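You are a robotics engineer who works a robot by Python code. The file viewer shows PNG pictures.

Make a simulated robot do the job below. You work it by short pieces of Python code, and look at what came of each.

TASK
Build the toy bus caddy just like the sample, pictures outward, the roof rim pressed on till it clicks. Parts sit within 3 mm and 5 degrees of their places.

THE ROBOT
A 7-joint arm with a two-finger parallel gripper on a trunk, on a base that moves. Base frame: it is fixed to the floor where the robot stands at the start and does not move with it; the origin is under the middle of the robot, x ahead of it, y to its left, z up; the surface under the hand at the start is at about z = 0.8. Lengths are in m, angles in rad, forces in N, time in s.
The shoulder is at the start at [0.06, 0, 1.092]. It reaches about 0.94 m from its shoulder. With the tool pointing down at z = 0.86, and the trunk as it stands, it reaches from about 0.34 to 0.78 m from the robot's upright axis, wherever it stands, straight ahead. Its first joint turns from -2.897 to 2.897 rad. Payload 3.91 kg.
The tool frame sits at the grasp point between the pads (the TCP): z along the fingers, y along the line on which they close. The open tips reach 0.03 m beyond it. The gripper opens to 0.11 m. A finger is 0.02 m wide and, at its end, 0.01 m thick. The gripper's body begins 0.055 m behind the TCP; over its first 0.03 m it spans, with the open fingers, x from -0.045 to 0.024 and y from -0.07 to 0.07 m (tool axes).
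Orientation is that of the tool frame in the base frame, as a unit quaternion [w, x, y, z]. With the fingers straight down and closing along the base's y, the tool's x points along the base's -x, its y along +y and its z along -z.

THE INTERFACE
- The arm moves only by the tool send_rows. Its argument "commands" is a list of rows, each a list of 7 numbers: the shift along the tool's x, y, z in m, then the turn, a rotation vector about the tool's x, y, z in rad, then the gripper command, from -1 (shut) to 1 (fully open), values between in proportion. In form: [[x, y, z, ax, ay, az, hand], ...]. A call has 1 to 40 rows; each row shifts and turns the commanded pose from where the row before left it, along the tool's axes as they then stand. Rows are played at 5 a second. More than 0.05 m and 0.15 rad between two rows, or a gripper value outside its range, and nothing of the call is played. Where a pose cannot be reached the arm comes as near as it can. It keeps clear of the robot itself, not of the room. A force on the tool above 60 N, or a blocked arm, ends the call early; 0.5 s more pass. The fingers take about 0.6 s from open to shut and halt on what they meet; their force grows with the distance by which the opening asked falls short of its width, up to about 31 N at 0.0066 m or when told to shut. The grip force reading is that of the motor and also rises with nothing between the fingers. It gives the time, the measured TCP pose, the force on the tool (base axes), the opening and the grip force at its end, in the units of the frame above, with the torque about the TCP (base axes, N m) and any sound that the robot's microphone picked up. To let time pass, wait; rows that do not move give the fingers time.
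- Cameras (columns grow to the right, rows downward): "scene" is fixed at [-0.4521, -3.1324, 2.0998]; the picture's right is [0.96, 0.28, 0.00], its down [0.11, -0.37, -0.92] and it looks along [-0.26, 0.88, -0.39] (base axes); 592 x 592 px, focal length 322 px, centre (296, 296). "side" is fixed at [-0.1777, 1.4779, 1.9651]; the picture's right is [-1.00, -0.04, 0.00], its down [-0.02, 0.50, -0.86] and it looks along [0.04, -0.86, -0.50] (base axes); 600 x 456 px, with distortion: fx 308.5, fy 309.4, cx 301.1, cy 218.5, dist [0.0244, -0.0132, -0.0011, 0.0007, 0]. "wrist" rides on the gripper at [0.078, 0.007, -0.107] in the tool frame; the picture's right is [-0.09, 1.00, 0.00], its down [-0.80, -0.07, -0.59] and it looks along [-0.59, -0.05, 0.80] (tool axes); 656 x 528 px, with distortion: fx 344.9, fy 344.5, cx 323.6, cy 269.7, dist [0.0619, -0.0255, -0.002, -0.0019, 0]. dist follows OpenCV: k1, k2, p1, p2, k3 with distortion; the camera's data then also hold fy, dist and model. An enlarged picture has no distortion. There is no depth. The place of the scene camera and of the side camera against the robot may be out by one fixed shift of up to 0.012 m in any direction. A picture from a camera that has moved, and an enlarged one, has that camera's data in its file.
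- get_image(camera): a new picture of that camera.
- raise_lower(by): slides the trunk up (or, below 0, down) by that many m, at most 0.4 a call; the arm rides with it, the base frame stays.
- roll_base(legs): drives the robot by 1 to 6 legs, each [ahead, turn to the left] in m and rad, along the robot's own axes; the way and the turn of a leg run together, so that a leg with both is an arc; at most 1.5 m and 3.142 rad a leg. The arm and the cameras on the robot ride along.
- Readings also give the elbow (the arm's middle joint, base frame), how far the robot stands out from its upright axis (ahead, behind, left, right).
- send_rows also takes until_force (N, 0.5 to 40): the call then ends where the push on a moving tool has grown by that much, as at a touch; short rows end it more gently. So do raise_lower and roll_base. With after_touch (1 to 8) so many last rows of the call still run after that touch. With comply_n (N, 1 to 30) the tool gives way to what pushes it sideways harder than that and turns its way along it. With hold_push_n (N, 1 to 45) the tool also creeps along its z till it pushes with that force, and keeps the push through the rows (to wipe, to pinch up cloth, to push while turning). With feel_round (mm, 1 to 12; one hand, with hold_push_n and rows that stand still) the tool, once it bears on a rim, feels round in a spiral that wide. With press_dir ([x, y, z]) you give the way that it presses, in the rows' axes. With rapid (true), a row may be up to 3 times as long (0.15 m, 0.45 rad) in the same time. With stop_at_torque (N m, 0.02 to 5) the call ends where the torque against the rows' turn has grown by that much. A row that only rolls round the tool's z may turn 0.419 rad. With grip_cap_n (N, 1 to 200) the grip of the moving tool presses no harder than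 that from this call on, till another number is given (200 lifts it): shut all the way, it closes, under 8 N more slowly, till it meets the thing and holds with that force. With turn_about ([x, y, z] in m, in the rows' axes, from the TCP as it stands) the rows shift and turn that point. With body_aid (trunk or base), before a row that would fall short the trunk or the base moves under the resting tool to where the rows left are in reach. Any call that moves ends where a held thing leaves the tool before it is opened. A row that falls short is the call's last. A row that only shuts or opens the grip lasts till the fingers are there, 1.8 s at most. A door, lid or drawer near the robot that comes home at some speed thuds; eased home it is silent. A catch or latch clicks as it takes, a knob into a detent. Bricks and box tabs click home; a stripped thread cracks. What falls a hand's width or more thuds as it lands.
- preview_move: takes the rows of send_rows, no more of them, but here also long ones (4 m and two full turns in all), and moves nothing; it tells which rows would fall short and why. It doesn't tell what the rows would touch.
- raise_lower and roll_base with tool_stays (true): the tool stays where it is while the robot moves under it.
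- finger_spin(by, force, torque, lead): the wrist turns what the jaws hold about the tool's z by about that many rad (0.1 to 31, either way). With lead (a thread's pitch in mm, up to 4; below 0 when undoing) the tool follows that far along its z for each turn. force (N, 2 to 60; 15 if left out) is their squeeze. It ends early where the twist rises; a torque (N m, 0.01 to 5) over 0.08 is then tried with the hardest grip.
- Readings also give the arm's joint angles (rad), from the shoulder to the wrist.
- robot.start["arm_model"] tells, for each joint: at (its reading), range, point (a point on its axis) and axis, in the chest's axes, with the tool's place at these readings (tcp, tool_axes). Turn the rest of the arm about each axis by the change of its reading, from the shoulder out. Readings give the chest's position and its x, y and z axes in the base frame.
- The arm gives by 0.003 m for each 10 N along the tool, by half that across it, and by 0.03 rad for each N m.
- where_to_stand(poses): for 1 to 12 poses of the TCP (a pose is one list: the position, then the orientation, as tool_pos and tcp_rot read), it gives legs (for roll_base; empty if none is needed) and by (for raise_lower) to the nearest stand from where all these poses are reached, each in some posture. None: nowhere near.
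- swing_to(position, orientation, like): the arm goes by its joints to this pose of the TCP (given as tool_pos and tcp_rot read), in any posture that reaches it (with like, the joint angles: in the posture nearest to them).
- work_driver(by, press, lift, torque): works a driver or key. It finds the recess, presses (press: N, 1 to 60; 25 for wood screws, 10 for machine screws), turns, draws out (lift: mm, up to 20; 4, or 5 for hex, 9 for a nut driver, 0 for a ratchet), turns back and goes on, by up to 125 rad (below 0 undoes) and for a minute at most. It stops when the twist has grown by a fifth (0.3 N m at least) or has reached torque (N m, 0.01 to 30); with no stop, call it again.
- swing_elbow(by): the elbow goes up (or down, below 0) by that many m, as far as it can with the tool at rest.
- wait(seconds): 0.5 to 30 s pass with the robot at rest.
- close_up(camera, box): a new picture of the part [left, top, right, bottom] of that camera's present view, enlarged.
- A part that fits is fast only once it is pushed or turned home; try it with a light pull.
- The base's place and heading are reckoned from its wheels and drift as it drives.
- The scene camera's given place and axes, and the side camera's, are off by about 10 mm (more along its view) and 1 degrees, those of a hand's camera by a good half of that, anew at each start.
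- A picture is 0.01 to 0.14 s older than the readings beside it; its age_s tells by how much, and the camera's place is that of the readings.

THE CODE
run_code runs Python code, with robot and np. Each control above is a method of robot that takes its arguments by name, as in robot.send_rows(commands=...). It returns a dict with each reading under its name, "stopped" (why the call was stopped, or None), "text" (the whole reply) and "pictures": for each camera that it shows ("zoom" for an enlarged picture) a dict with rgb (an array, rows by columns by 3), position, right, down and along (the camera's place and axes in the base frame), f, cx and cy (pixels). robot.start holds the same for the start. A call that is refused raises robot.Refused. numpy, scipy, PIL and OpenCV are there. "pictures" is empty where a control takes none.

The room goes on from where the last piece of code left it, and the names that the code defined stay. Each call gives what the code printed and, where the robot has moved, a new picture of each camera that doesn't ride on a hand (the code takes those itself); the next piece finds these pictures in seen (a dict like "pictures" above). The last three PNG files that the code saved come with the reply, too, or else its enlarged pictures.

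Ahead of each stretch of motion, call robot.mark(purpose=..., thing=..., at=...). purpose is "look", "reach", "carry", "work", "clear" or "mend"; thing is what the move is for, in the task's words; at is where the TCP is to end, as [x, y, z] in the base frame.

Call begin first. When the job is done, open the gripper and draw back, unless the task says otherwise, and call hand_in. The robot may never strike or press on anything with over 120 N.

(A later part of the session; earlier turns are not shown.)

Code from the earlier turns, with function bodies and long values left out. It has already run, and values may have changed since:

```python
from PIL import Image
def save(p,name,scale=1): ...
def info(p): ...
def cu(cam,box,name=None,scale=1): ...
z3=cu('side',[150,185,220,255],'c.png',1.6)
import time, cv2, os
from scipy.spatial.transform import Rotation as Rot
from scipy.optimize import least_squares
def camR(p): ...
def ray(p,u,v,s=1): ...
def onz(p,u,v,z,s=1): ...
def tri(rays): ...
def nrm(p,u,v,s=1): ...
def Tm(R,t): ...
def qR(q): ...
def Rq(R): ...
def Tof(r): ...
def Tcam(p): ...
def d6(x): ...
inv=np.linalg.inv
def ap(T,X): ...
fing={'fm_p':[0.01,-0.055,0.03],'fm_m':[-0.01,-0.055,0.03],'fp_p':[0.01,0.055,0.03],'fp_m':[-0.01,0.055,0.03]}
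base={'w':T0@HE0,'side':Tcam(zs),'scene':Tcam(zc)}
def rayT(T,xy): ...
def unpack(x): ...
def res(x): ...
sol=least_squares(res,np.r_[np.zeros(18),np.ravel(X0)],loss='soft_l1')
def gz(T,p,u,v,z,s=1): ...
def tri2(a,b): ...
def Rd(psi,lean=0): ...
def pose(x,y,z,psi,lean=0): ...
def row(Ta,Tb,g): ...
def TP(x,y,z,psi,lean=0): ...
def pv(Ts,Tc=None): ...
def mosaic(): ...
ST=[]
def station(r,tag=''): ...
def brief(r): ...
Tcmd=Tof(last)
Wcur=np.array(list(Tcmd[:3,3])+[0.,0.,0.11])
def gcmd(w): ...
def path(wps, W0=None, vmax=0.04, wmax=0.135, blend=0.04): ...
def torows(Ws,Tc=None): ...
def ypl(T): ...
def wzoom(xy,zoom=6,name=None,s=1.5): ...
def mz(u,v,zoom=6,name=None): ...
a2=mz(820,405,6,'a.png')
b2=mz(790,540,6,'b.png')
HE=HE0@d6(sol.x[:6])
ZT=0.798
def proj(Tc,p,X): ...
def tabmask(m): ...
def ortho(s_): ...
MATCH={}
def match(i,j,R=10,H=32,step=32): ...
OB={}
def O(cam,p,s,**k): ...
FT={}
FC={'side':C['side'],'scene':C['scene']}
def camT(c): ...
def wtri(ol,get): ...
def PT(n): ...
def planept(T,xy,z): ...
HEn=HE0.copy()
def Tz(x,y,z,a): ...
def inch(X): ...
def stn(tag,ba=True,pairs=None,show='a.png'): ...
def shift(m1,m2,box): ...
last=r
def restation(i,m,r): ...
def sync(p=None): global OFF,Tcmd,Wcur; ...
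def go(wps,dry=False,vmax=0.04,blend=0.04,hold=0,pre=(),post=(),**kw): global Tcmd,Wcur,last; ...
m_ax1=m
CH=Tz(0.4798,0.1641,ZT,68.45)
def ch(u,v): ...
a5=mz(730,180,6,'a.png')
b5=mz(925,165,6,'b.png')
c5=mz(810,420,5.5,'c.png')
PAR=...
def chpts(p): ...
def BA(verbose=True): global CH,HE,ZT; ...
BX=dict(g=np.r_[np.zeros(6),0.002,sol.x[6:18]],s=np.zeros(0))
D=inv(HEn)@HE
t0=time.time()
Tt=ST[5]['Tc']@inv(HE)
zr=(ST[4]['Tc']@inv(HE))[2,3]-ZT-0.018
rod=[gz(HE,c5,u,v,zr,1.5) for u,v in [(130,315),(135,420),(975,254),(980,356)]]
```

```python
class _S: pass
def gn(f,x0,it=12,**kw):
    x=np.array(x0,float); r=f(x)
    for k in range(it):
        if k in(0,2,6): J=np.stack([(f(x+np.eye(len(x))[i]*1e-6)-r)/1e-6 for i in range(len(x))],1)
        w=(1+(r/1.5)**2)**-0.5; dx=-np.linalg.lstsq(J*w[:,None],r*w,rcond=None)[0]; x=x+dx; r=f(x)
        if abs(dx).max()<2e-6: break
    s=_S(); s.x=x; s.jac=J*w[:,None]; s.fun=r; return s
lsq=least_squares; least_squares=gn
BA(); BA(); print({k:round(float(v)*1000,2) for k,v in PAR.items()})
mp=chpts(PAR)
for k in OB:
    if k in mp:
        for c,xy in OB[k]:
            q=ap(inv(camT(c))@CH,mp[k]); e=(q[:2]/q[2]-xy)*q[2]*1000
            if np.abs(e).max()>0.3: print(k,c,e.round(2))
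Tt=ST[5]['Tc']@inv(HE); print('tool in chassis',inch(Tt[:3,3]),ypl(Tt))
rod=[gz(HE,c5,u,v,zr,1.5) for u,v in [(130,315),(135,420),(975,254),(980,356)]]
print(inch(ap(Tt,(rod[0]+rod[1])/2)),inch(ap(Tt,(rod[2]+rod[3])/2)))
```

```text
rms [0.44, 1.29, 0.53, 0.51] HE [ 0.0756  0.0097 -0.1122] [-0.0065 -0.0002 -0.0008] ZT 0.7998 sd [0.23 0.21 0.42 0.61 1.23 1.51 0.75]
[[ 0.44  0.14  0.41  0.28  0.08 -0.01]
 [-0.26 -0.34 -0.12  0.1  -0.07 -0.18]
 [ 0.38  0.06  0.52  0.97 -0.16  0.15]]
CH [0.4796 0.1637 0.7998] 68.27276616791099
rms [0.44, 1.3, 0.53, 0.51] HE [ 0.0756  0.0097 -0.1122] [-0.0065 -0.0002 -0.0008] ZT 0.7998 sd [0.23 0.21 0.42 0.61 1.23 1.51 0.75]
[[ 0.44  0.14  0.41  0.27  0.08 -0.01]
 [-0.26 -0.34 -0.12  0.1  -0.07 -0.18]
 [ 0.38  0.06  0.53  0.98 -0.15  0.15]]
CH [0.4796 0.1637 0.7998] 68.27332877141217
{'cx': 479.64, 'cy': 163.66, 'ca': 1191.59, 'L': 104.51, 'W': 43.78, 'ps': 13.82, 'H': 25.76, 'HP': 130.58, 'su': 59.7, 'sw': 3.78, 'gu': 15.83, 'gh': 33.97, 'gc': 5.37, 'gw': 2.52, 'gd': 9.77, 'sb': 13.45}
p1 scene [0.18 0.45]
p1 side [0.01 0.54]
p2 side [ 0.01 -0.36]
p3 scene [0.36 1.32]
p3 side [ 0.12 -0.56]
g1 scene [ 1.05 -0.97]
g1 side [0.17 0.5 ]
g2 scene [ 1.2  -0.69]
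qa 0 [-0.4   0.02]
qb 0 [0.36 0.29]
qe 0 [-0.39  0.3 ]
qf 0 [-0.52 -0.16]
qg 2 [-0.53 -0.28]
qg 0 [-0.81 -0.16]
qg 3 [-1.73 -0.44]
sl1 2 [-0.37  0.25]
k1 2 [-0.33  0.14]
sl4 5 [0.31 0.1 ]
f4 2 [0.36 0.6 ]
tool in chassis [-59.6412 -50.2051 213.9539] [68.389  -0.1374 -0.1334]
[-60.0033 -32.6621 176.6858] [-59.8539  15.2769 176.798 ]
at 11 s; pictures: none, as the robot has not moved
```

```python
OB['qg']=[o for o in OB['qg'] if o[0]==5]; OB['f4']=[o for o in OB['f4'] if o[0]==5]
def tool(i=-1): return ST[i]['Tc']@inv(HE)
sync(tool()[:3,3])
go([ch(-59.5,-51)+[0.884,68.25,0,0]],hold=1)
i=stn('rear slot low'); print('tool in chassis',inch(tool()[:3,3]),ypl(tool()))
```

```text
OFF mm [-1.9913  0.1107 -0.0263]
{'stopped': None, 't': 12.7, 'tool_pos': [0.5056, 0.0887, 0.8862], 'tcp_rot': [0.0, -0.562, 0.827, 0.002], 'contact_force': [0.5, -0.7, -0.9], 'torque': [0.0, -0.01, 0.0], 'grip_width': 0.0088, 'gripper_force': 31.3} []
rows 6 err mm [ 0.6044 -0.8089  2.2   ] ypl [68.3975 -0.1288 -0.1896] [-0.113, 0.48, 0.154, 2.351, -0.216, 0.321, -0.74] [-0.537, 0.073]
station 6 [(2, 50, [-0.77, 0.71]), (5, 53, [-0.73, 0.57]), (1, 50, [-0.78, 0.72]), (0, 17, [-0.64, 0.83])]
rms [0.41, 0.83, 0.54, 0.64] HE [ 0.0757  0.0097 -0.1122] [-0.0068 -0.0001 -0.0012] ZT 0.7995 sd [0.22 0.21 0.42 0.58 1.18 1.46 0.7 ]
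[[-0.38 -0.29  0.07 -0.05 -0.02 -0.01]
 [ 0.15  0.26  0.57  1.01  0.26  0.29]
 [ 1.01 -0.56 -0.24  1.11 -0.95 -1.33]]
CH [0.4796 0.1644 0.7995] 68.3157636951982
tool in chassis [-61.7119 -52.7076  86.9402] [68.4738 -0.1834 -0.1258]
at 13 s; pictures: scene, side, a.png
```

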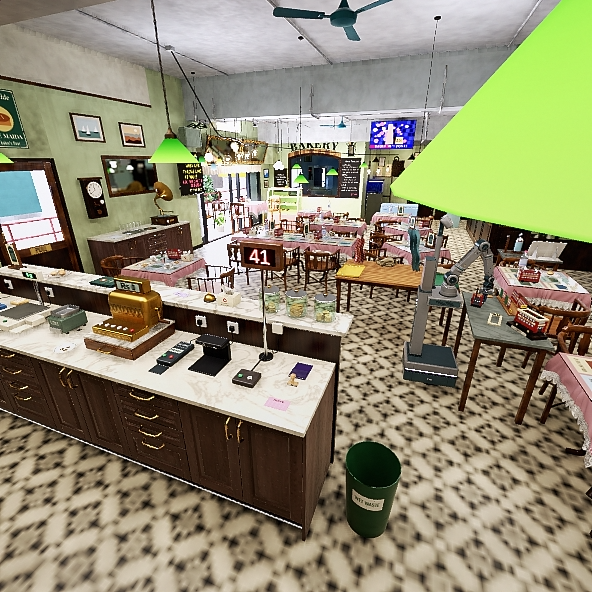

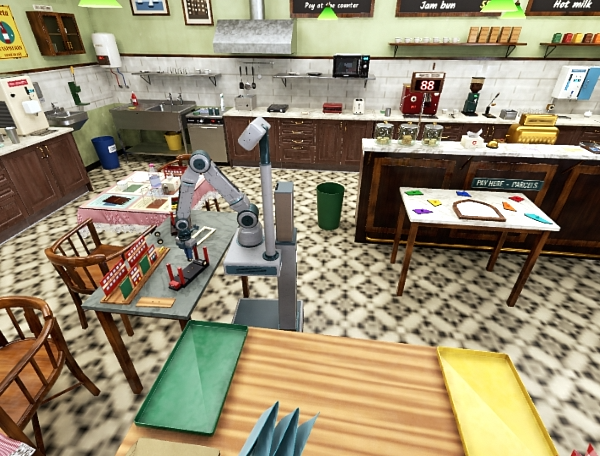

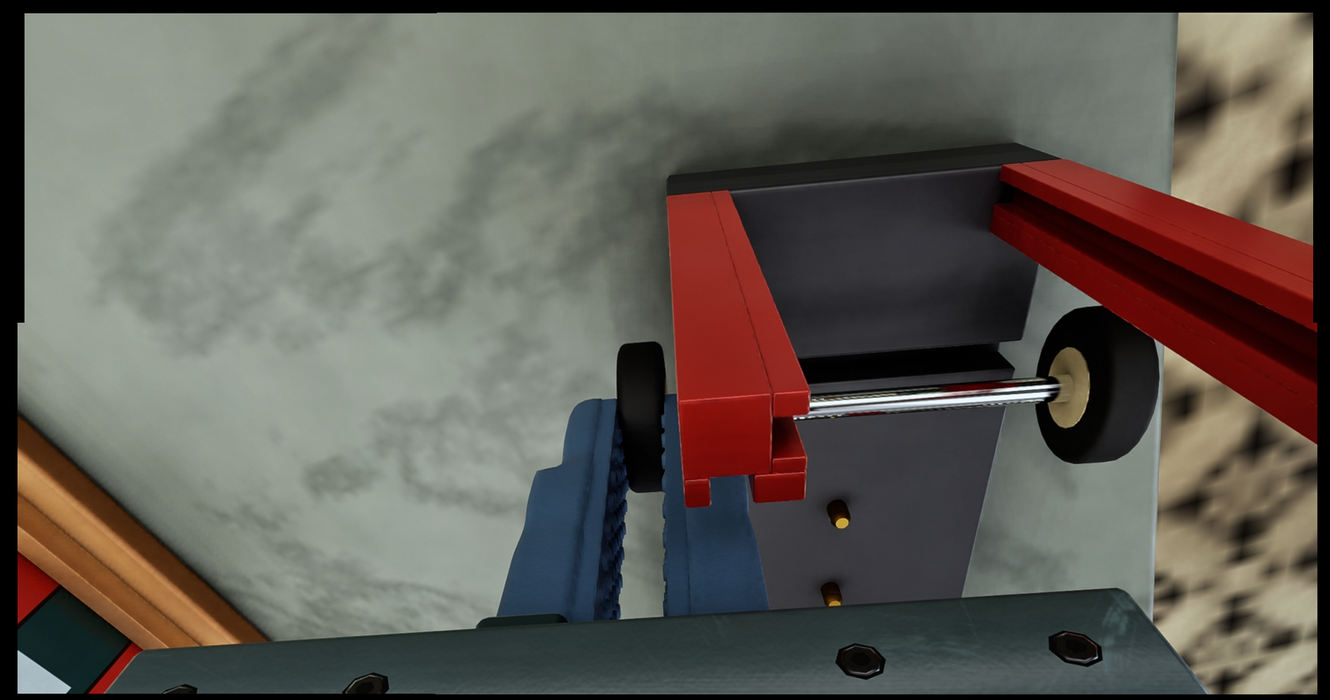

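```python
m=ST[6]['m']
O(6,m,0.7,qa=(678,401),qb=(810,389),qc=(806,499),qd=(685,507),qe=(667,196),qf=(729,190),qg=(1002,165),qh=(1066,159),sl3=(1022,340),sl4=(1014,368),g1=(842.5,522.5),qi=(991,230))
BA(); Tt=tool(); print('tool in chassis',inch(Tt[:3,3]),ypl(Tt)); print(inch(ap(Tt,(rod[0]+rod[1])/2)),inch(ap(Tt,(rod[2]+rod[3])/2)))
print({k:round(float(v)*1000,2) for k,v in PAR.items()})
def fz(cam,X,zoom=6,name=None,s=1.6,gamma=1):
    p0=robot.start['pictures'][cam]; q=ap(inv(FC[cam]),X); H_,W_=p0['rgb'].shape[:2]
    K=np.array([[p0['f'],0,p0['cx']],[0,p0.get('fy',p0['f']),p0['cy']],[0,0,1]])
    uv=cv2.projectPoints(np.array([q]),np.zeros(3),np.zeros(3),K,np.array(p0.get('dist',np.zeros(5)),float))[0].ravel()
    w=int(np.ceil(W_/zoom));h=int(np.ceil(H_/zoom)); l=int(np.clip(uv[0]-w/2,0,W_-w)); t=int(np.clip(uv[1]-h/2,0,H_-h))
    z=cu(cam,[l,t,l+w,t+h])
    if gamma!=1: z['rgb']=(255*(z['rgb']/255.)**gamma).astype(np.uint8)
    if name: save(z,name,s)
    return z
fz('side',[0.49,0.11,0.9],8,'a.png'); fz('scene',[0.49,0.11,0.9],16,'b.png',1.3)
```

```text
rms [0.42, 1.11, 0.54, 0.61] HE [ 0.0757  0.0097 -0.1122] [-0.0066  0.     -0.0011] ZT 0.7995 sd [0.22 0.2  0.42 0.54 1.16 1.45 0.69]
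[[-0.4  -0.27  0.08  0.   -0.05 -0.05]
 [ 0.13  0.25  0.49  0.92  0.13  0.32]
 [ 0.9  -0.48 -0.24  1.53 -0.34 -1.05]]
CH [0.4795 0.1643 0.7995] 68.29897614542972
tool in chassis [-61.5105 -52.6689  86.9867] [68.4577 -0.1485 -0.1015]
[-61.8785 -35.147   49.7088] [-61.7651  12.7922  49.7943]
{'cx': 479.53, 'cy': 164.31, 'ca': 1192.04, 'L': 104.79, 'W': 43.94, 'ps': 13.89, 'H': 25.4, 'HP': 130.46, 'su': 59.88, 'sw': 3.79, 'gu': 15.97, 'gh': 33.66, 'gc': 5.42, 'gw': 2.53, 'gd': 9.82, 'sb': 12.99}
at 13 s; pictures: a.png, b.png
```

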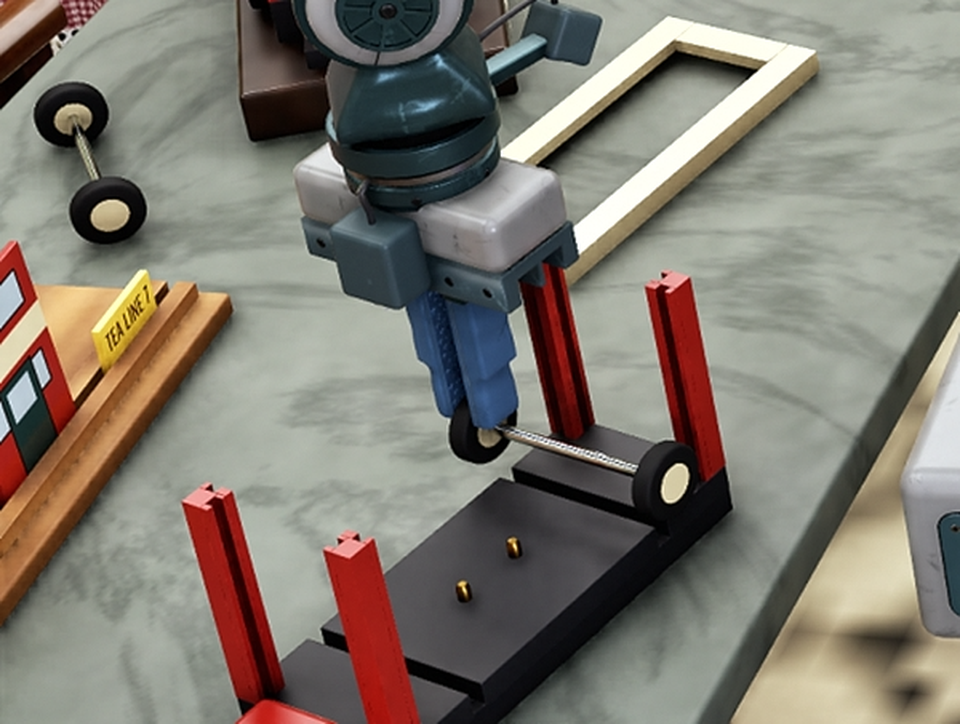

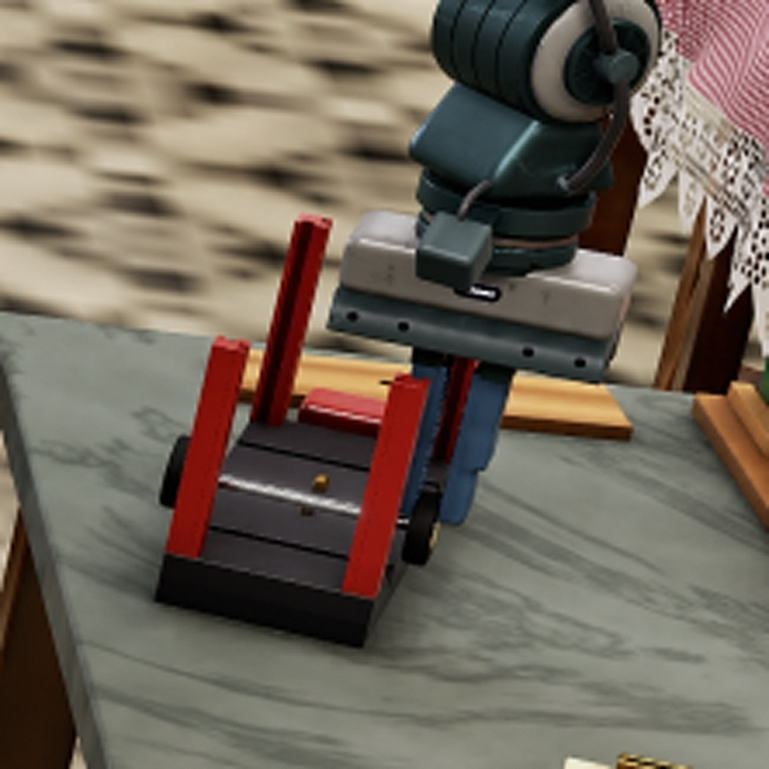

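```python
sync(tool()[:3,3])
go([ch(-59.6,-51.1)+[0.880,68.1,0,0],ch(-59.6,-51.1)+[0.871,68.1,0,0]],vmax=0.01,hold=1,until_force=4)
i=stn('rear slot low2'); Tt=tool(); print('tool in chassis',inch(Tt[:3,3]),ypl(Tt)); print(inch(ap(Tt,(rod[0]+rod[1])/2)),inch(ap(Tt,(rod[2]+rod[3])/2)))
```

```text
OFF mm [-1.2666 -1.7118  2.4105]
{'stopped': None, 't': 13.9, 'tool_pos': [0.5059, 0.0905, 0.8693], 'tcp_rot': [0.002, -0.558, 0.83, 0.001], 'contact_force': [-0.2, -1.1, -0.8], 'torque': [-0.02, -0.02, 0.01], 'grip_width': 0.0088, 'gripper_force': 31.8} []
rows 5 err mm [ 0.9311  0.4585 -1.7   ] ypl [67.825  -0.2541  0.0328] [-0.145, 0.527, 0.127, 2.349, -0.227, 0.276, -0.712] [-0.537, 0.073]
station 7 [(6, 47, [0.98, -1.21]), (5, 46, [0.32, -0.64]), (2, 43, [0.19, -0.44]), (1, 43, [0.24, -0.44])]
rms [0.41, 1.11, 0.54, 0.66] HE [ 0.0756  0.0097 -0.1122] [-0.0064  0.0001 -0.0008] ZT 0.7995 sd [0.21 0.2  0.42 0.51 1.1  1.39 0.64]
[[ 0.16  0.16  0.57  1.17 -0.05  0.54]
 [ 0.94 -0.58 -0.19  1.77 -0.52 -0.84]
 [-0.1   0.26 -0.21 -0.8   1.04 -1.64]]
CH [0.4796 0.1642 0.7995] 68.27748090497414
tool in chassis [-58.6628 -51.4154  70.0531] [67.9191 -0.1945 -0.0125]
[-58.8431 -33.9489  32.7477] [-58.297   13.9874  32.759 ]
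at 14 s; pictures: scene, side, a.png
```

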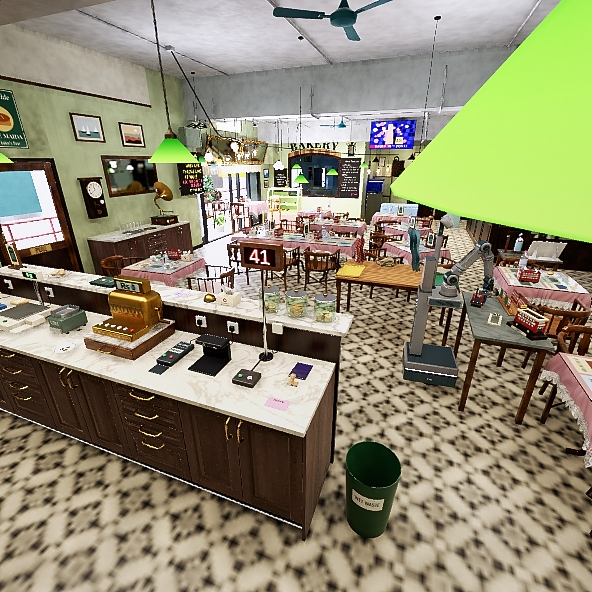

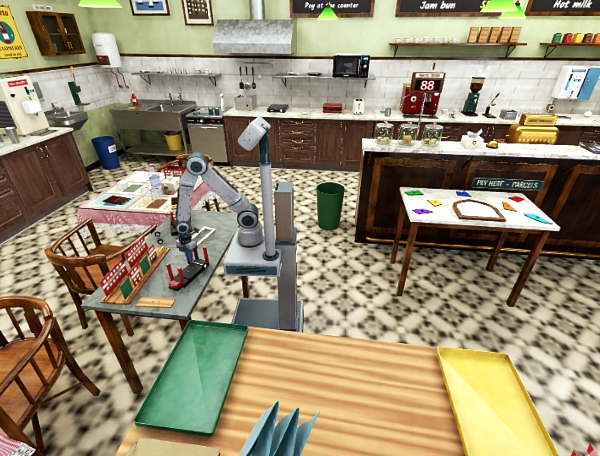

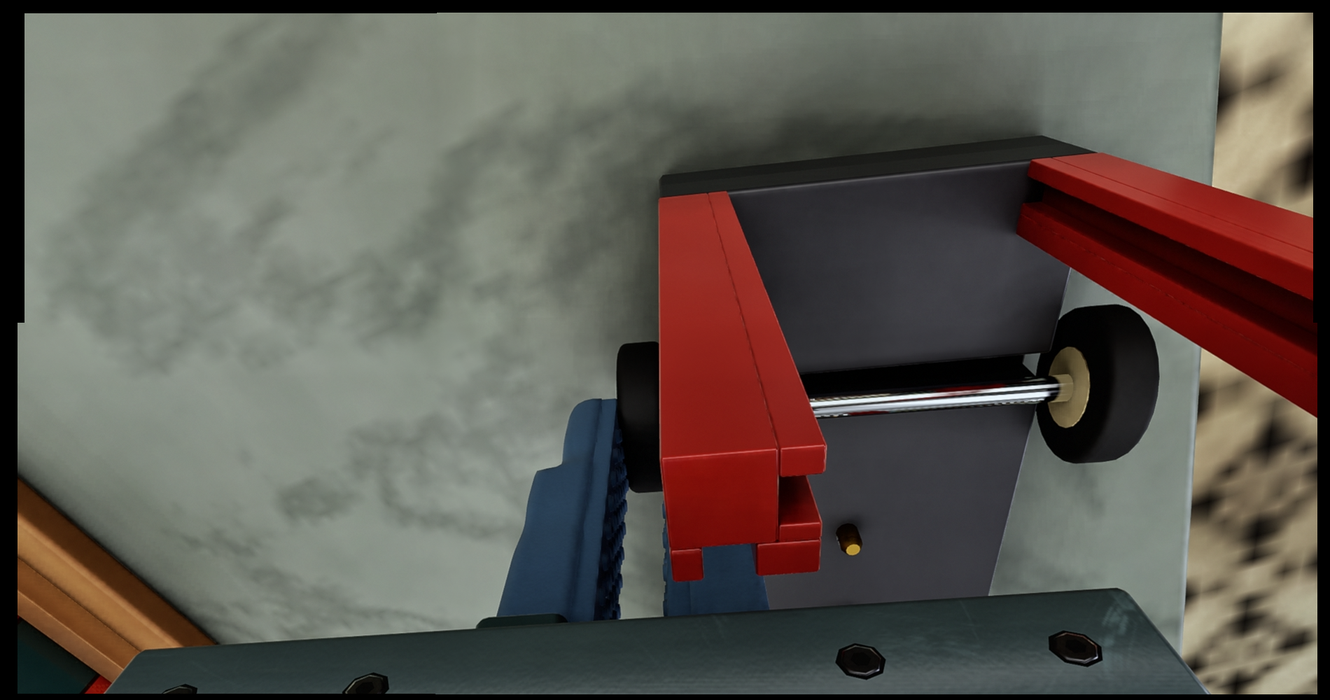

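```python
sync(tool()[:3,3])
go([ch(-59.6,-51.1)+[0.866,68.5,0,0],ch(-59.6,-51.1)+[0.8565,68.5,0,0]],vmax=0.005,hold=1,until_force=4)
i=stn('rear slot in'); Tt=tool(); print('tool in chassis',inch(Tt[:3,3]),ypl(Tt)); print(inch(ap(Tt,(rod[0]+rod[1])/2)),inch(ap(Tt,(rod[2]+rod[3])/2)))
```

```text
OFF mm [-0.5446 -1.0658  0.9182]
{'stopped': None, 't': 15.5, 'tool_pos': [0.5051, 0.0906, 0.8558], 'tcp_rot': [0.001, -0.563, 0.827, 0.001], 'contact_force': [-0.7, 0.1, -0.2], 'torque': [-0.03, -0.02, -0.01], 'grip_width': 0.0088, 'gripper_force': 31.2} []
rows 6 err mm [ 0.0489  0.6663 -0.7   ] ypl [68.4921 -0.1591 -0.0302] [-0.162, 0.564, 0.108, 2.349, -0.241, 0.236, -0.707] [-0.537, 0.073]
station 8 [(5, 38, [0.42, -0.16]), (7, 38, [0.14, 0.47]), (6, 38, [1.12, -0.67]), (2, 36, [0.35, 0.05])]
rms [0.39, 1.11, 0.54, 0.65] HE [ 0.0756  0.0097 -0.1122] [-0.0064 -0.0003 -0.0004] ZT 0.7994 sd [0.21 0.2  0.42 0.49 1.06 1.34 0.61]
[[ 0.84 -0.66 -0.13  1.74 -0.46 -1.02]
 [-0.19  0.19 -0.16 -0.88  1.1  -1.82]
 [ 0.27  0.27 -0.2   0.04 -0.19  0.72]]
CH [0.4798 0.1643 0.7994] 68.25892237008748
tool in chassis [-59.3638 -50.5637  56.6455] [68.4506 -0.17   -0.0278]
[-59.7277 -33.0898  19.345 ] [-59.6419  14.8495  19.369 ]
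at 16 s; pictures: scene, side, a.png
```

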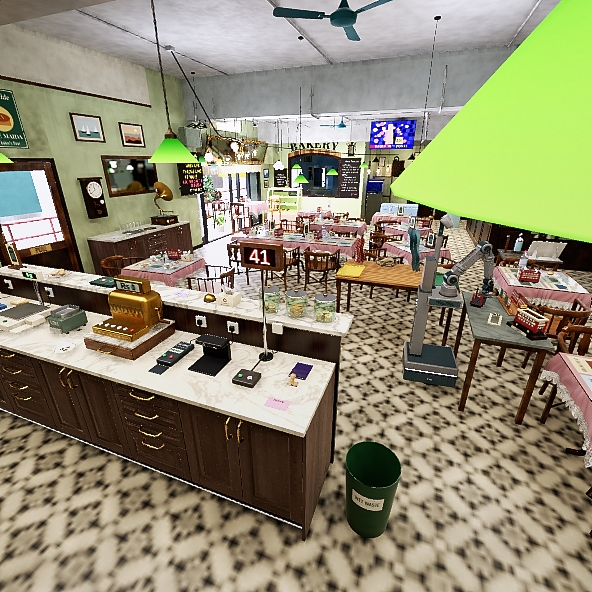

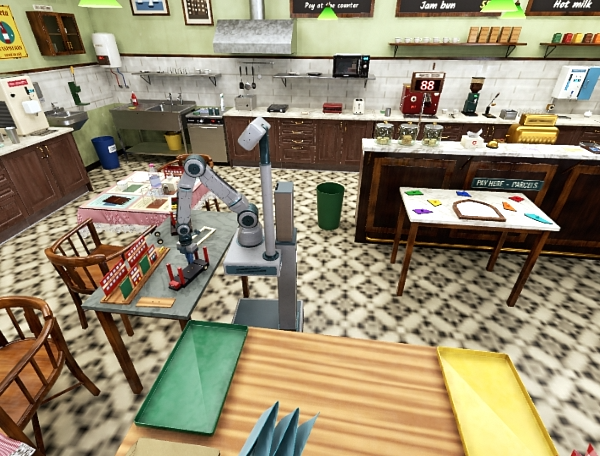

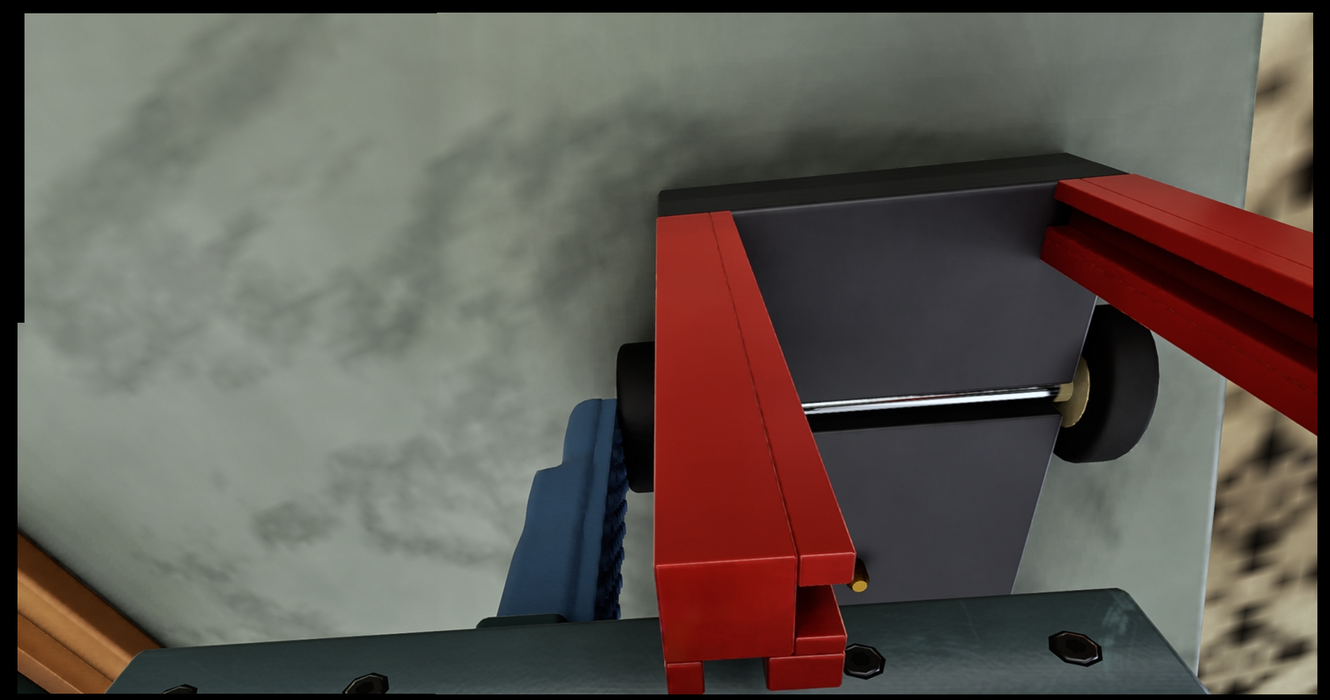

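```python
def path(wps,W0=None,vmax=0.04,wmax=0.14,blend=0.04):
    Wp=np.array([Wcur if W0 is None else W0]+[list(w) for w in wps],float); pts=[Wp[0]]
    for i in range(1,len(Wp)-1):
        a,b,c=Wp[i-1:i+2]; la=np.linalg.norm((b-a)[:3])+1e-9; lc=np.linalg.norm((c-b)[:3])+1e-9
        p0=b+(a-b)*min(0.5,blend/la); p2=b+(c-b)*min(0.5,blend/lc)
        for t in np.linspace(0,1,12): pts.append((1-t)**2*p0+2*t*(1-t)*b+t*t*p2)
    pts.append(Wp[-1]); pts=np.array(pts); d=np.diff(pts,axis=0)
    c=np.maximum(np.linalg.norm(d[:,:3],axis=1)/vmax,np.radians(np.hypot(d[:,3],d[:,4]))/wmax)+1e-9; s=np.r_[0,np.cumsum(c)]
    n=1; tail=np.array([0.08,0.28,0.6,1]) if vmax>0.015 else np.array([0.4,0.8,1,1])
    while True:
        k=np.arange(n); v=np.minimum(np.minimum(1,(k+1)*0.4),tail[np.minimum(n-1-k,3)])
        if v.sum()>=s[-1]: break
        n+=1
    ss=np.cumsum(v)/v.sum()*s[-1]
    return np.stack([np.interp(ss,s,pts[:,j]) for j in range(6)],1)
wa=gz(FC['side'],z3,223,585,ZT+0.018,1.6); wb=gz(FC['side'],z3,194,507,ZT+0.018,1.6); wa1=gz(ST[1]['Tc'],ST[1]['m'],770,558,ZT+0.018,0.7)
ang=np.degrees(np.arctan2(*(wb-wa)[1::-1])); print(wa,wb,wa1,ang)
print('sample rim front corners',[gz(FC['side'],z3,u,v,0.965,1.6) for u,v in [(314,267),(475,243)]])
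sync(tool()[:3,3])
robot.mark(purpose='clear',thing='first axle',at=[Wcur[0],Wcur[1],0.93])
go([[Wcur[0]+0.002,Wcur[1]+0.002,0.90,68.5,0,0.035]],pre=[0.024,0.03],vmax=0.03)
robot.mark(purpose='reach',thing='second axle',at=[wa1[0],wa1[1],0.857])
go([[0.53,0.085,1.0,66,0,0.04],[wa1[0],wa1[1],0.99,ang+90,0,0.04]])
stn('over axle2')
```

```text
[ 0.7722 -0.1113  0.8174] [ 0.8276 -0.195   0.8174] [ 0.7718 -0.115   0.8174] -56.53406001660366
sample rim front corners [array([ 0.7406, -0.2488,  0.965 ]), array([ 0.6515, -0.2846,  0.965 ])]
OFF mm [-0.8491 -0.5481  0.4144]
{'stopped': None, 't': 18.0, 'tool_pos': [0.508, 0.0922, 0.9007], 'tcp_rot': [0.001, -0.563, 0.826, 0.0], 'contact_force': [0.0, -0.9, -0.4], 'torque': [-0.02, 0.0, -0.01], 'grip_width': 0.0359, 'gripper_force': 0.0} []
rows 7 err mm [ 1.2534 -0.2513  0.7   ] ypl [68.5565 -0.0947  0.0646] [-0.112, 0.447, 0.171, 2.342, -0.206, 0.365, -0.735] [-0.537, 0.073]
{'stopped': None, 't': 21.1, 'tool_pos': [0.7724, -0.116, 0.9883], 'tcp_rot': [0.001, -0.29, 0.957, 0.0], 'contact_force': [0.5, -0.7, 0.1], 'torque': [-0.01, -0.01, -0.01], 'grip_width': 0.0392, 'gripper_force': 0.0} []
rows 13 err mm [ 0.5962 -1.0305 -1.7   ] ypl [33.7168 -0.1097  0.0332] [0.195, 0.784, 0.01, 1.302, -0.007, 1.052, -0.771] [-0.537, 0.073]
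station 9 [(1, 19, [0.57, -1.19]), (2, 15, [0.55, -1.18]), (5, 9, [0.52, -1.25]), (6, 8, [1.41, -1.54])]
rms [0.39, 1.12, 0.55, 0.7] HE [ 0.0756  0.0097 -0.1123] [-0.0063 -0.0003 -0.0003] ZT 0.7992 sd [0.19 0.2  0.42 0.48 0.87 1.06 0.58]
[[-0.2   0.16 -0.09 -0.81  1.05 -1.96]
 [ 0.26  0.25 -0.12  0.09 -0.23  0.59]
 [ 0.1   0.19 -0.38 -0.49  0.36  2.16]]
CH [0.4798 0.1644 0.7992] 68.2600912655306
at 21 s; pictures: scene, side, a.png
```

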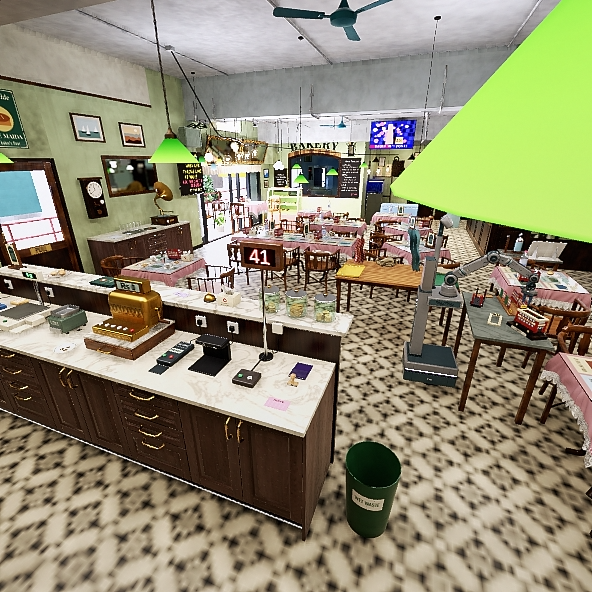

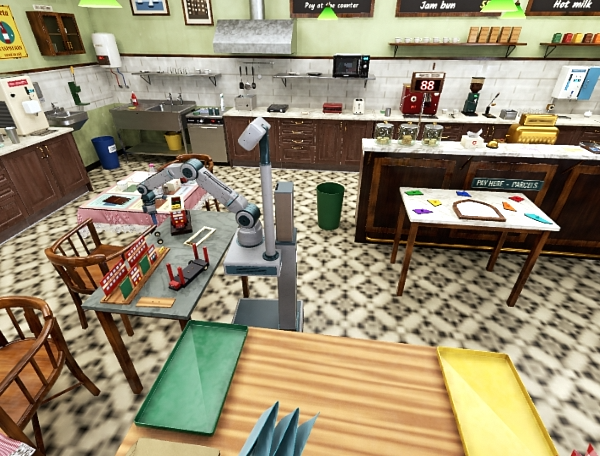

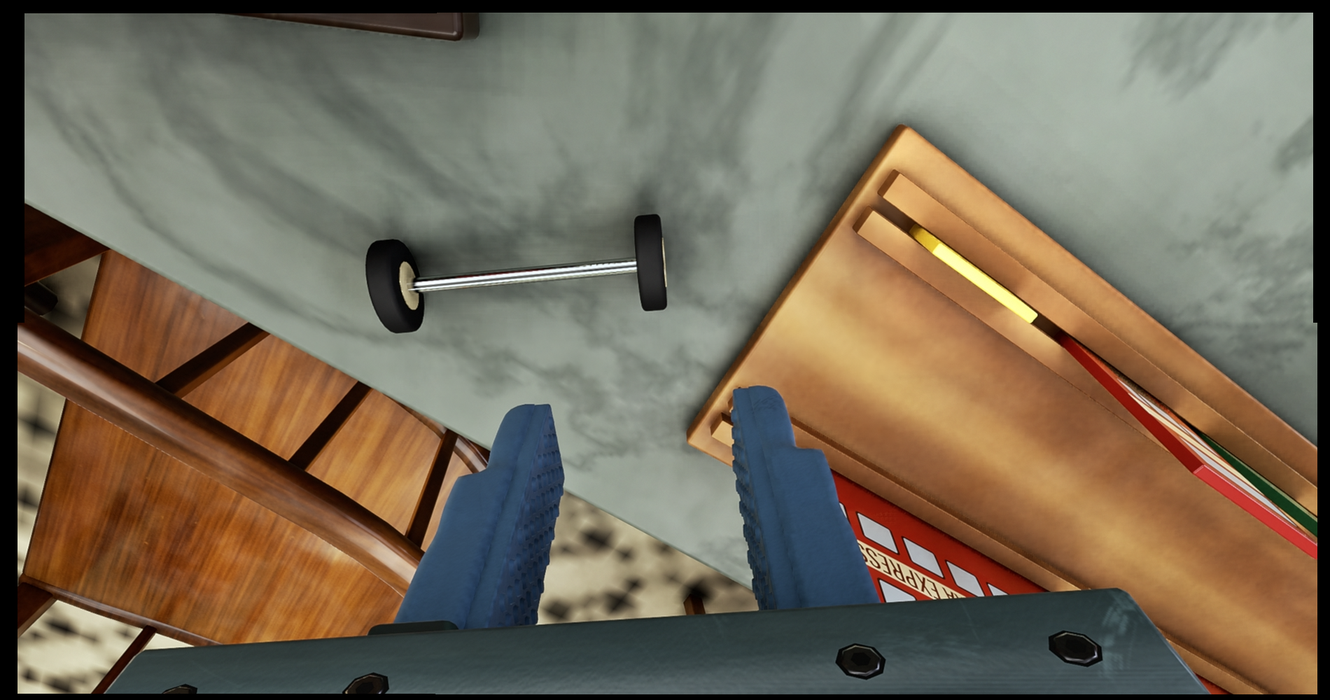

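```python
m=ST[9]['m']; A=[gz(ST[9]['Tc'],m,u,v,ZT+0.018,0.7) for u,v in [(648,215),(654,310),(384,240),(403,332),(425,284.5),(630,266)]]
wa=(A[0]+A[1])/2; wb=(A[2]+A[3])/2; ang=np.degrees(np.arctan2(*(A[4]-A[5])[1::-1])); print(wa,wb,ang,np.degrees(np.arctan2(*(wb-wa)[1::-1])))
d=(A[4]-A[5])/np.linalg.norm(A[4]-A[5]); wa=A[5]+d*((wa-A[5])@d); print(wa)
a9=mz(960,260,6,'a.png'); b9=mz(1180,440,5,'b.png')
sync((tool()[:3,3]+Wcur[:3])/2)
go([[wa[0],wa[1],0.8565,ang+90-0.1,0,0.03]],post=[0.015,0,0,0])
stn('grip axle2',show='c.png'); print(tool()[:3,3])
```

```text
[ 0.7731 -0.1154  0.8172] [ 0.83   -0.2011  0.8172] -56.45418911223494 -56.409721689474324
[ 0.773  -0.1154  0.8172]
OFF mm [-0.6481 -1.0111 -0.2474]
{'stopped': None, 't': 23.9, 'tool_pos': [0.7728, -0.1143, 0.8567], 'tcp_rot': [0.0, -0.29, 0.957, 0.0], 'contact_force': [-0.3, -0.1, 0.4], 'torque': [0.03, 0.03, 0.0], 'grip_width': 0.009, 'gripper_force': 30.8} ['mean force: [0.24, -0.07, 0.16]']
rows 11 err mm [-0.1812  1.1399  0.2   ] ypl [33.7168  0.      0.    ] [0.197, 0.979, 0.014, 1.337, -0.014, 0.826, -0.766] [-0.537, 0.073]
station 10 [(9, 15, [-0.69, 0.95]), (1, 12, [-0.12, -0.23]), (2, 6, [-0.09, -0.24])]
rms [0.41, 1.12, 0.53, 0.73] HE [ 0.0756  0.0097 -0.1123] [-0.0063 -0.0001 -0.0005] ZT 0.7993 sd [0.18 0.2  0.42 0.48 0.79 0.96 0.56]
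[[ 0.27  0.31 -0.12  0.11 -0.21  0.43]
 [ 0.03  0.42 -0.37 -0.3   0.35  1.96]
 [ 0.07 -0.74 -0.23 -0.43 -0.05  1.89]]
CH [0.4797 0.1643 0.7993] 68.28731803817294
[ 0.7732 -0.115   0.8569]
at 24 s; pictures: scene, side, a.png, b.png, c.png
```

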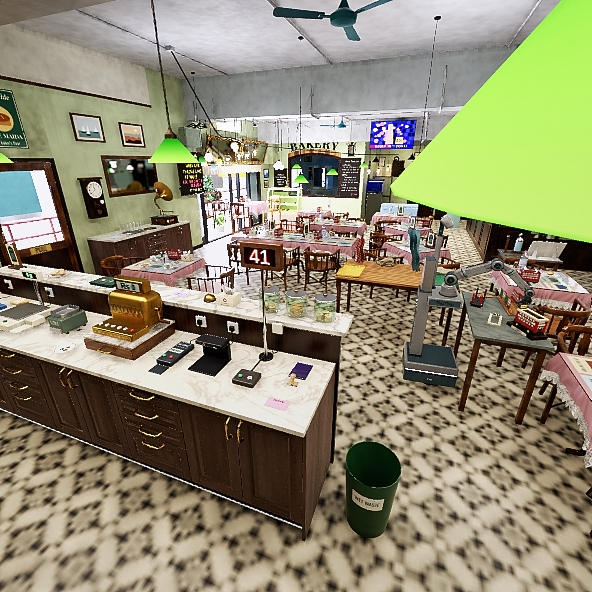

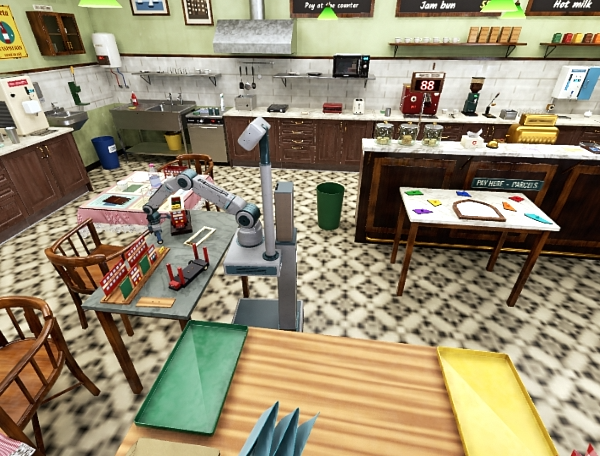

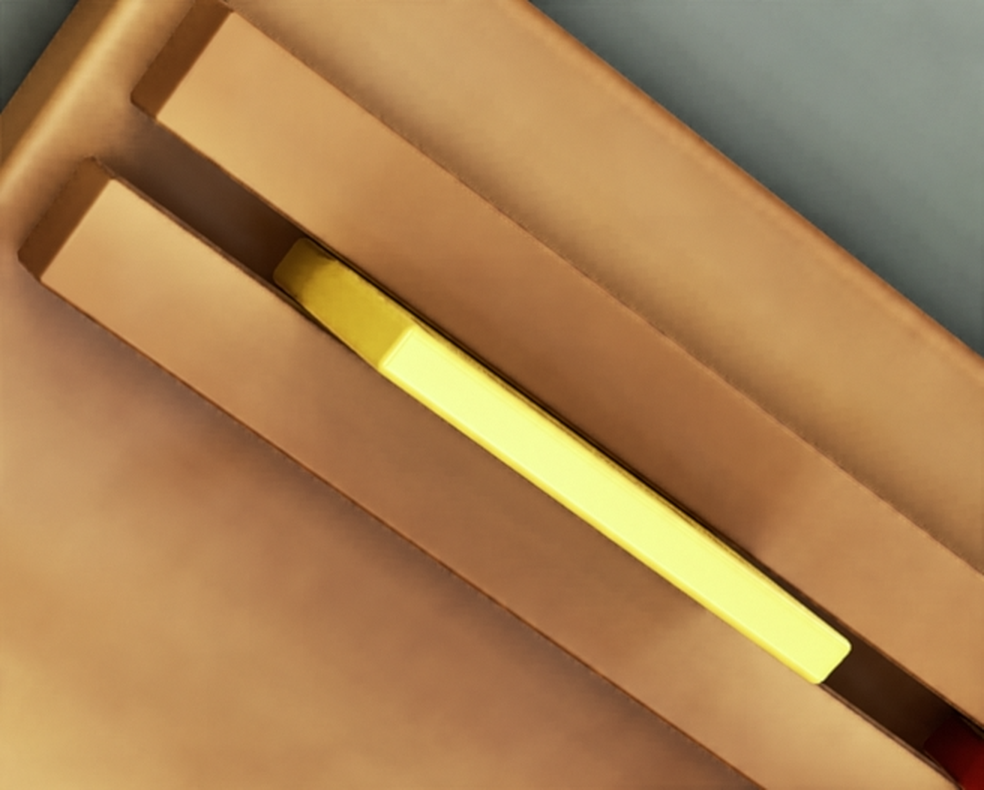

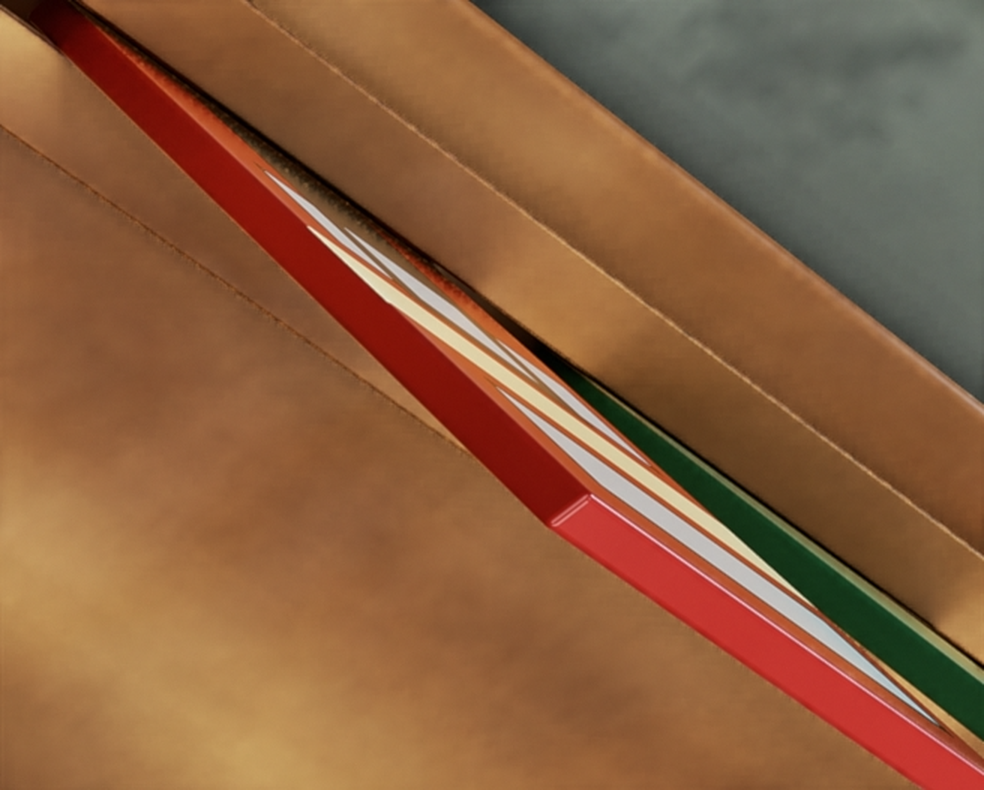

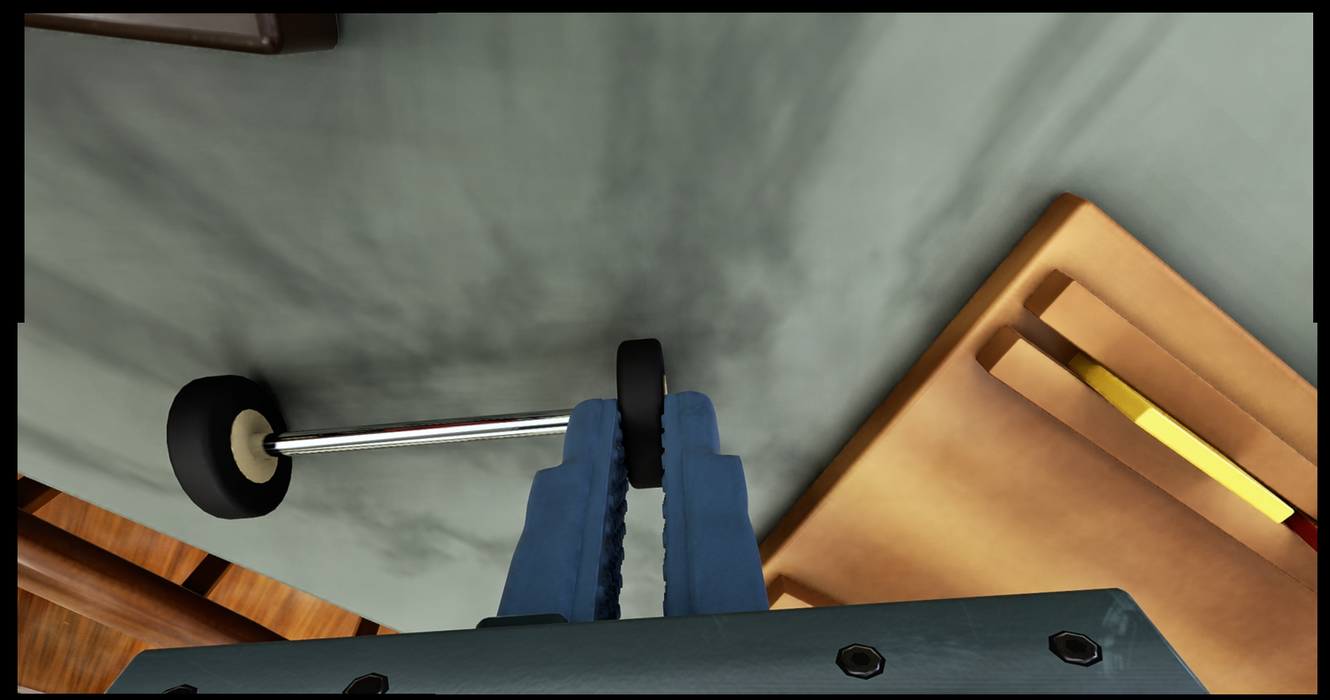

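```python
zr2=tool()[2,3]-ZT-0.018
sync(tool()[:3,3])
robot.mark(purpose='carry',thing='second axle',at=ch(60,-51)+[0.857])
go([[Wcur[0]-0.003,Wcur[1],1.025,30,0,0],ch(59.8,-51)+[1.025,-111.7,0,0],ch(59.8,-51)+[0.888,-111.7,0,0]],hold=1)
i=stn('front slot low'); Tt=tool(); print('tool in chassis',inch(Tt[:3,3]),ypl(Tt))
```

```text
OFF mm [-0.4753 -0.5219  0.1785]
{'stopped': None, 't': 29.6, 'tool_pos': [0.5487, 0.2023, 0.8871], 'tcp_rot': [0.0, 0.828, 0.561, 0.001], 'contact_force': [0.6, -0.4, -0.7], 'torque': [-0.02, -0.02, 0.02], 'grip_width': 0.009, 'gripper_force': 31.3} []
rows 28 err mm [-0.5119  1.2736 -0.9   ] ypl [-111.7619    0.0949   -0.0643] [-0.756, 0.609, -0.326, 2.084, 0.387, 0.504, 2.091] [-0.537, 0.073]
station 11 [(5, 28, [-0.95, -0.2]), (2, 41, [-0.78, -0.01]), (0, 27, [-0.71, -0.04]), (1, 29, [-0.82, 0.04])]
rms [0.42, 1.12, 0.63, 0.83] HE [ 0.0758  0.0097 -0.1124] [-0.0065  0.0003 -0.0011] ZT 0.7995 sd [0.17 0.2  0.38 0.46 0.73 0.89 0.47]
[[ 0.05  0.57 -0.32 -0.28  0.41  2.1 ]
 [ 0.07 -0.59 -0.26 -0.43 -0.04  2.04]
 [ 0.31  0.25 -1.13  0.08 -1.09 -2.78]]
CH [0.4795 0.1641 0.7995] 68.32235819777303
tool in chassis [ 61.4278 -50.4629  88.6971] [-111.6025    0.0323   -0.0601]
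at 30 s; pictures: scene, side, a.png
```

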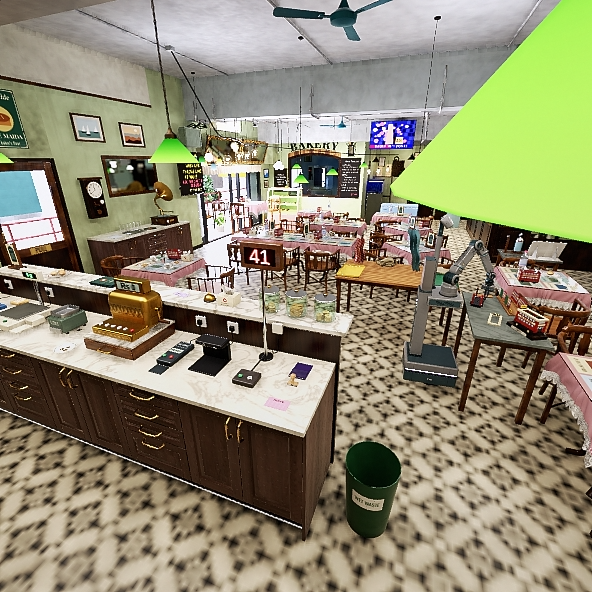

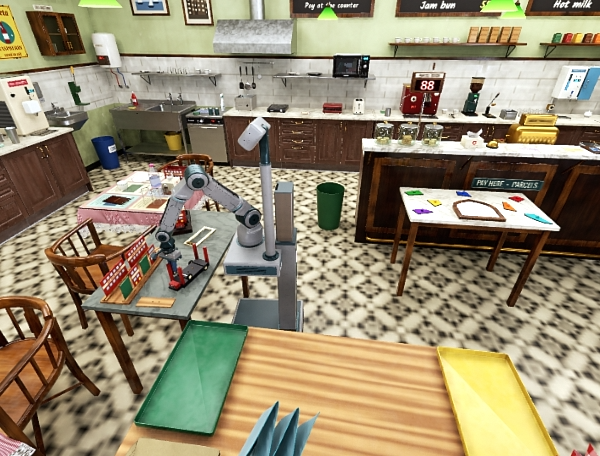

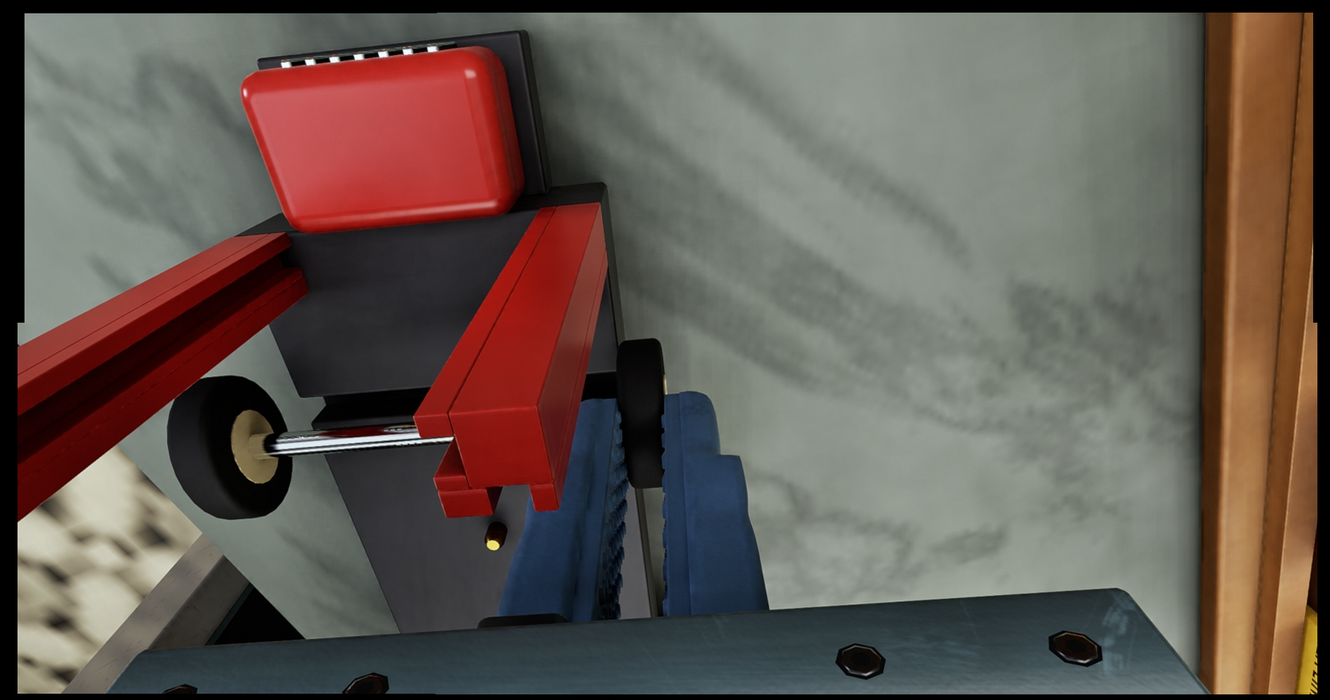

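```python
def chedges():
    mp=chpts(PAR); E=[]; L,W,H,HP,ps,gc,gw,gd=[PAR[k] for k in 'L W H HP ps gc gw gd'.split()]
    prof=[(0,0),(0,ps),(gc-gw,ps),(gc-gw,gd),(gc+gw,gd),(gc+gw,ps),(ps,ps),(ps,gc+gw),(gd,gc+gw),(gd,gc-gw),(ps,gc-gw),(ps,0),(0,0)]
    for a in(-1,1):
        for b in(-1,1):
            P=[(a*(L-p),b*(W-q),HP) for p,q in prof]; E+=list(zip(P[:-1],P[1:]))
            for p,q in [(0,0),(0,ps),(ps,ps),(ps,0)]: E.append(((a*(L-p),b*(W-q),HP),(a*(L-p),b*(W-q),H)))
    for u in(-L,-PAR['su']-PAR['sw'],-PAR['su']+PAR['sw'],PAR['su']-PAR['sw'],PAR['su']+PAR['sw'],L): E.append(((u,-W,H),(u,W,H)))
    E+=[((-L,W,H),(L,W,H)),((-L,-W,H),(L,-W,H))]
    for u in(-PAR['gu'],PAR['gu']): E+=[((u-.002,0,PAR['gh']),(u+.002,0,PAR['gh'])),((u,-.002,PAR['gh']),(u,.002,PAR['gh']))]
    return ap(CH,np.array(E))
def overlay(p,Tc,sets,name,s=1.5):
    im=cv2.resize(p['rgb'],(int(p['rgb'].shape[1]*s),int(p['rgb'].shape[0]*s)),interpolation=cv2.INTER_CUBIC if s>1 else cv2.INTER_AREA).copy()
    for E,col in zip(sets,[(0,255,255),(255,255,0),(255,0,255)]):
        for e in E:
            q=ap(inv(Tc),e)
            if q[:,2].min()<0.01: continue
            uv=(proj(Tc,p,e)*s-0.5)*16
            if np.abs(uv).max()>1e6: continue
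            cv2.line(im,tuple(int(a) for a in uv[0].round()),tuple(int(a) for a in uv[1].round()),col,1,cv2.LINE_AA,4)
    Image.fromarray(im).save(name)
m=ST[11]['m']
a11=mz(490,450,6,'a.png'); b11=mz(320,420,6,'b.png')
overlay(m,ST[11]['Tc'],[chedges()],'c.png',0.7)
```

```text
at 30 s; pictures: a.png, b.png, c.png
```

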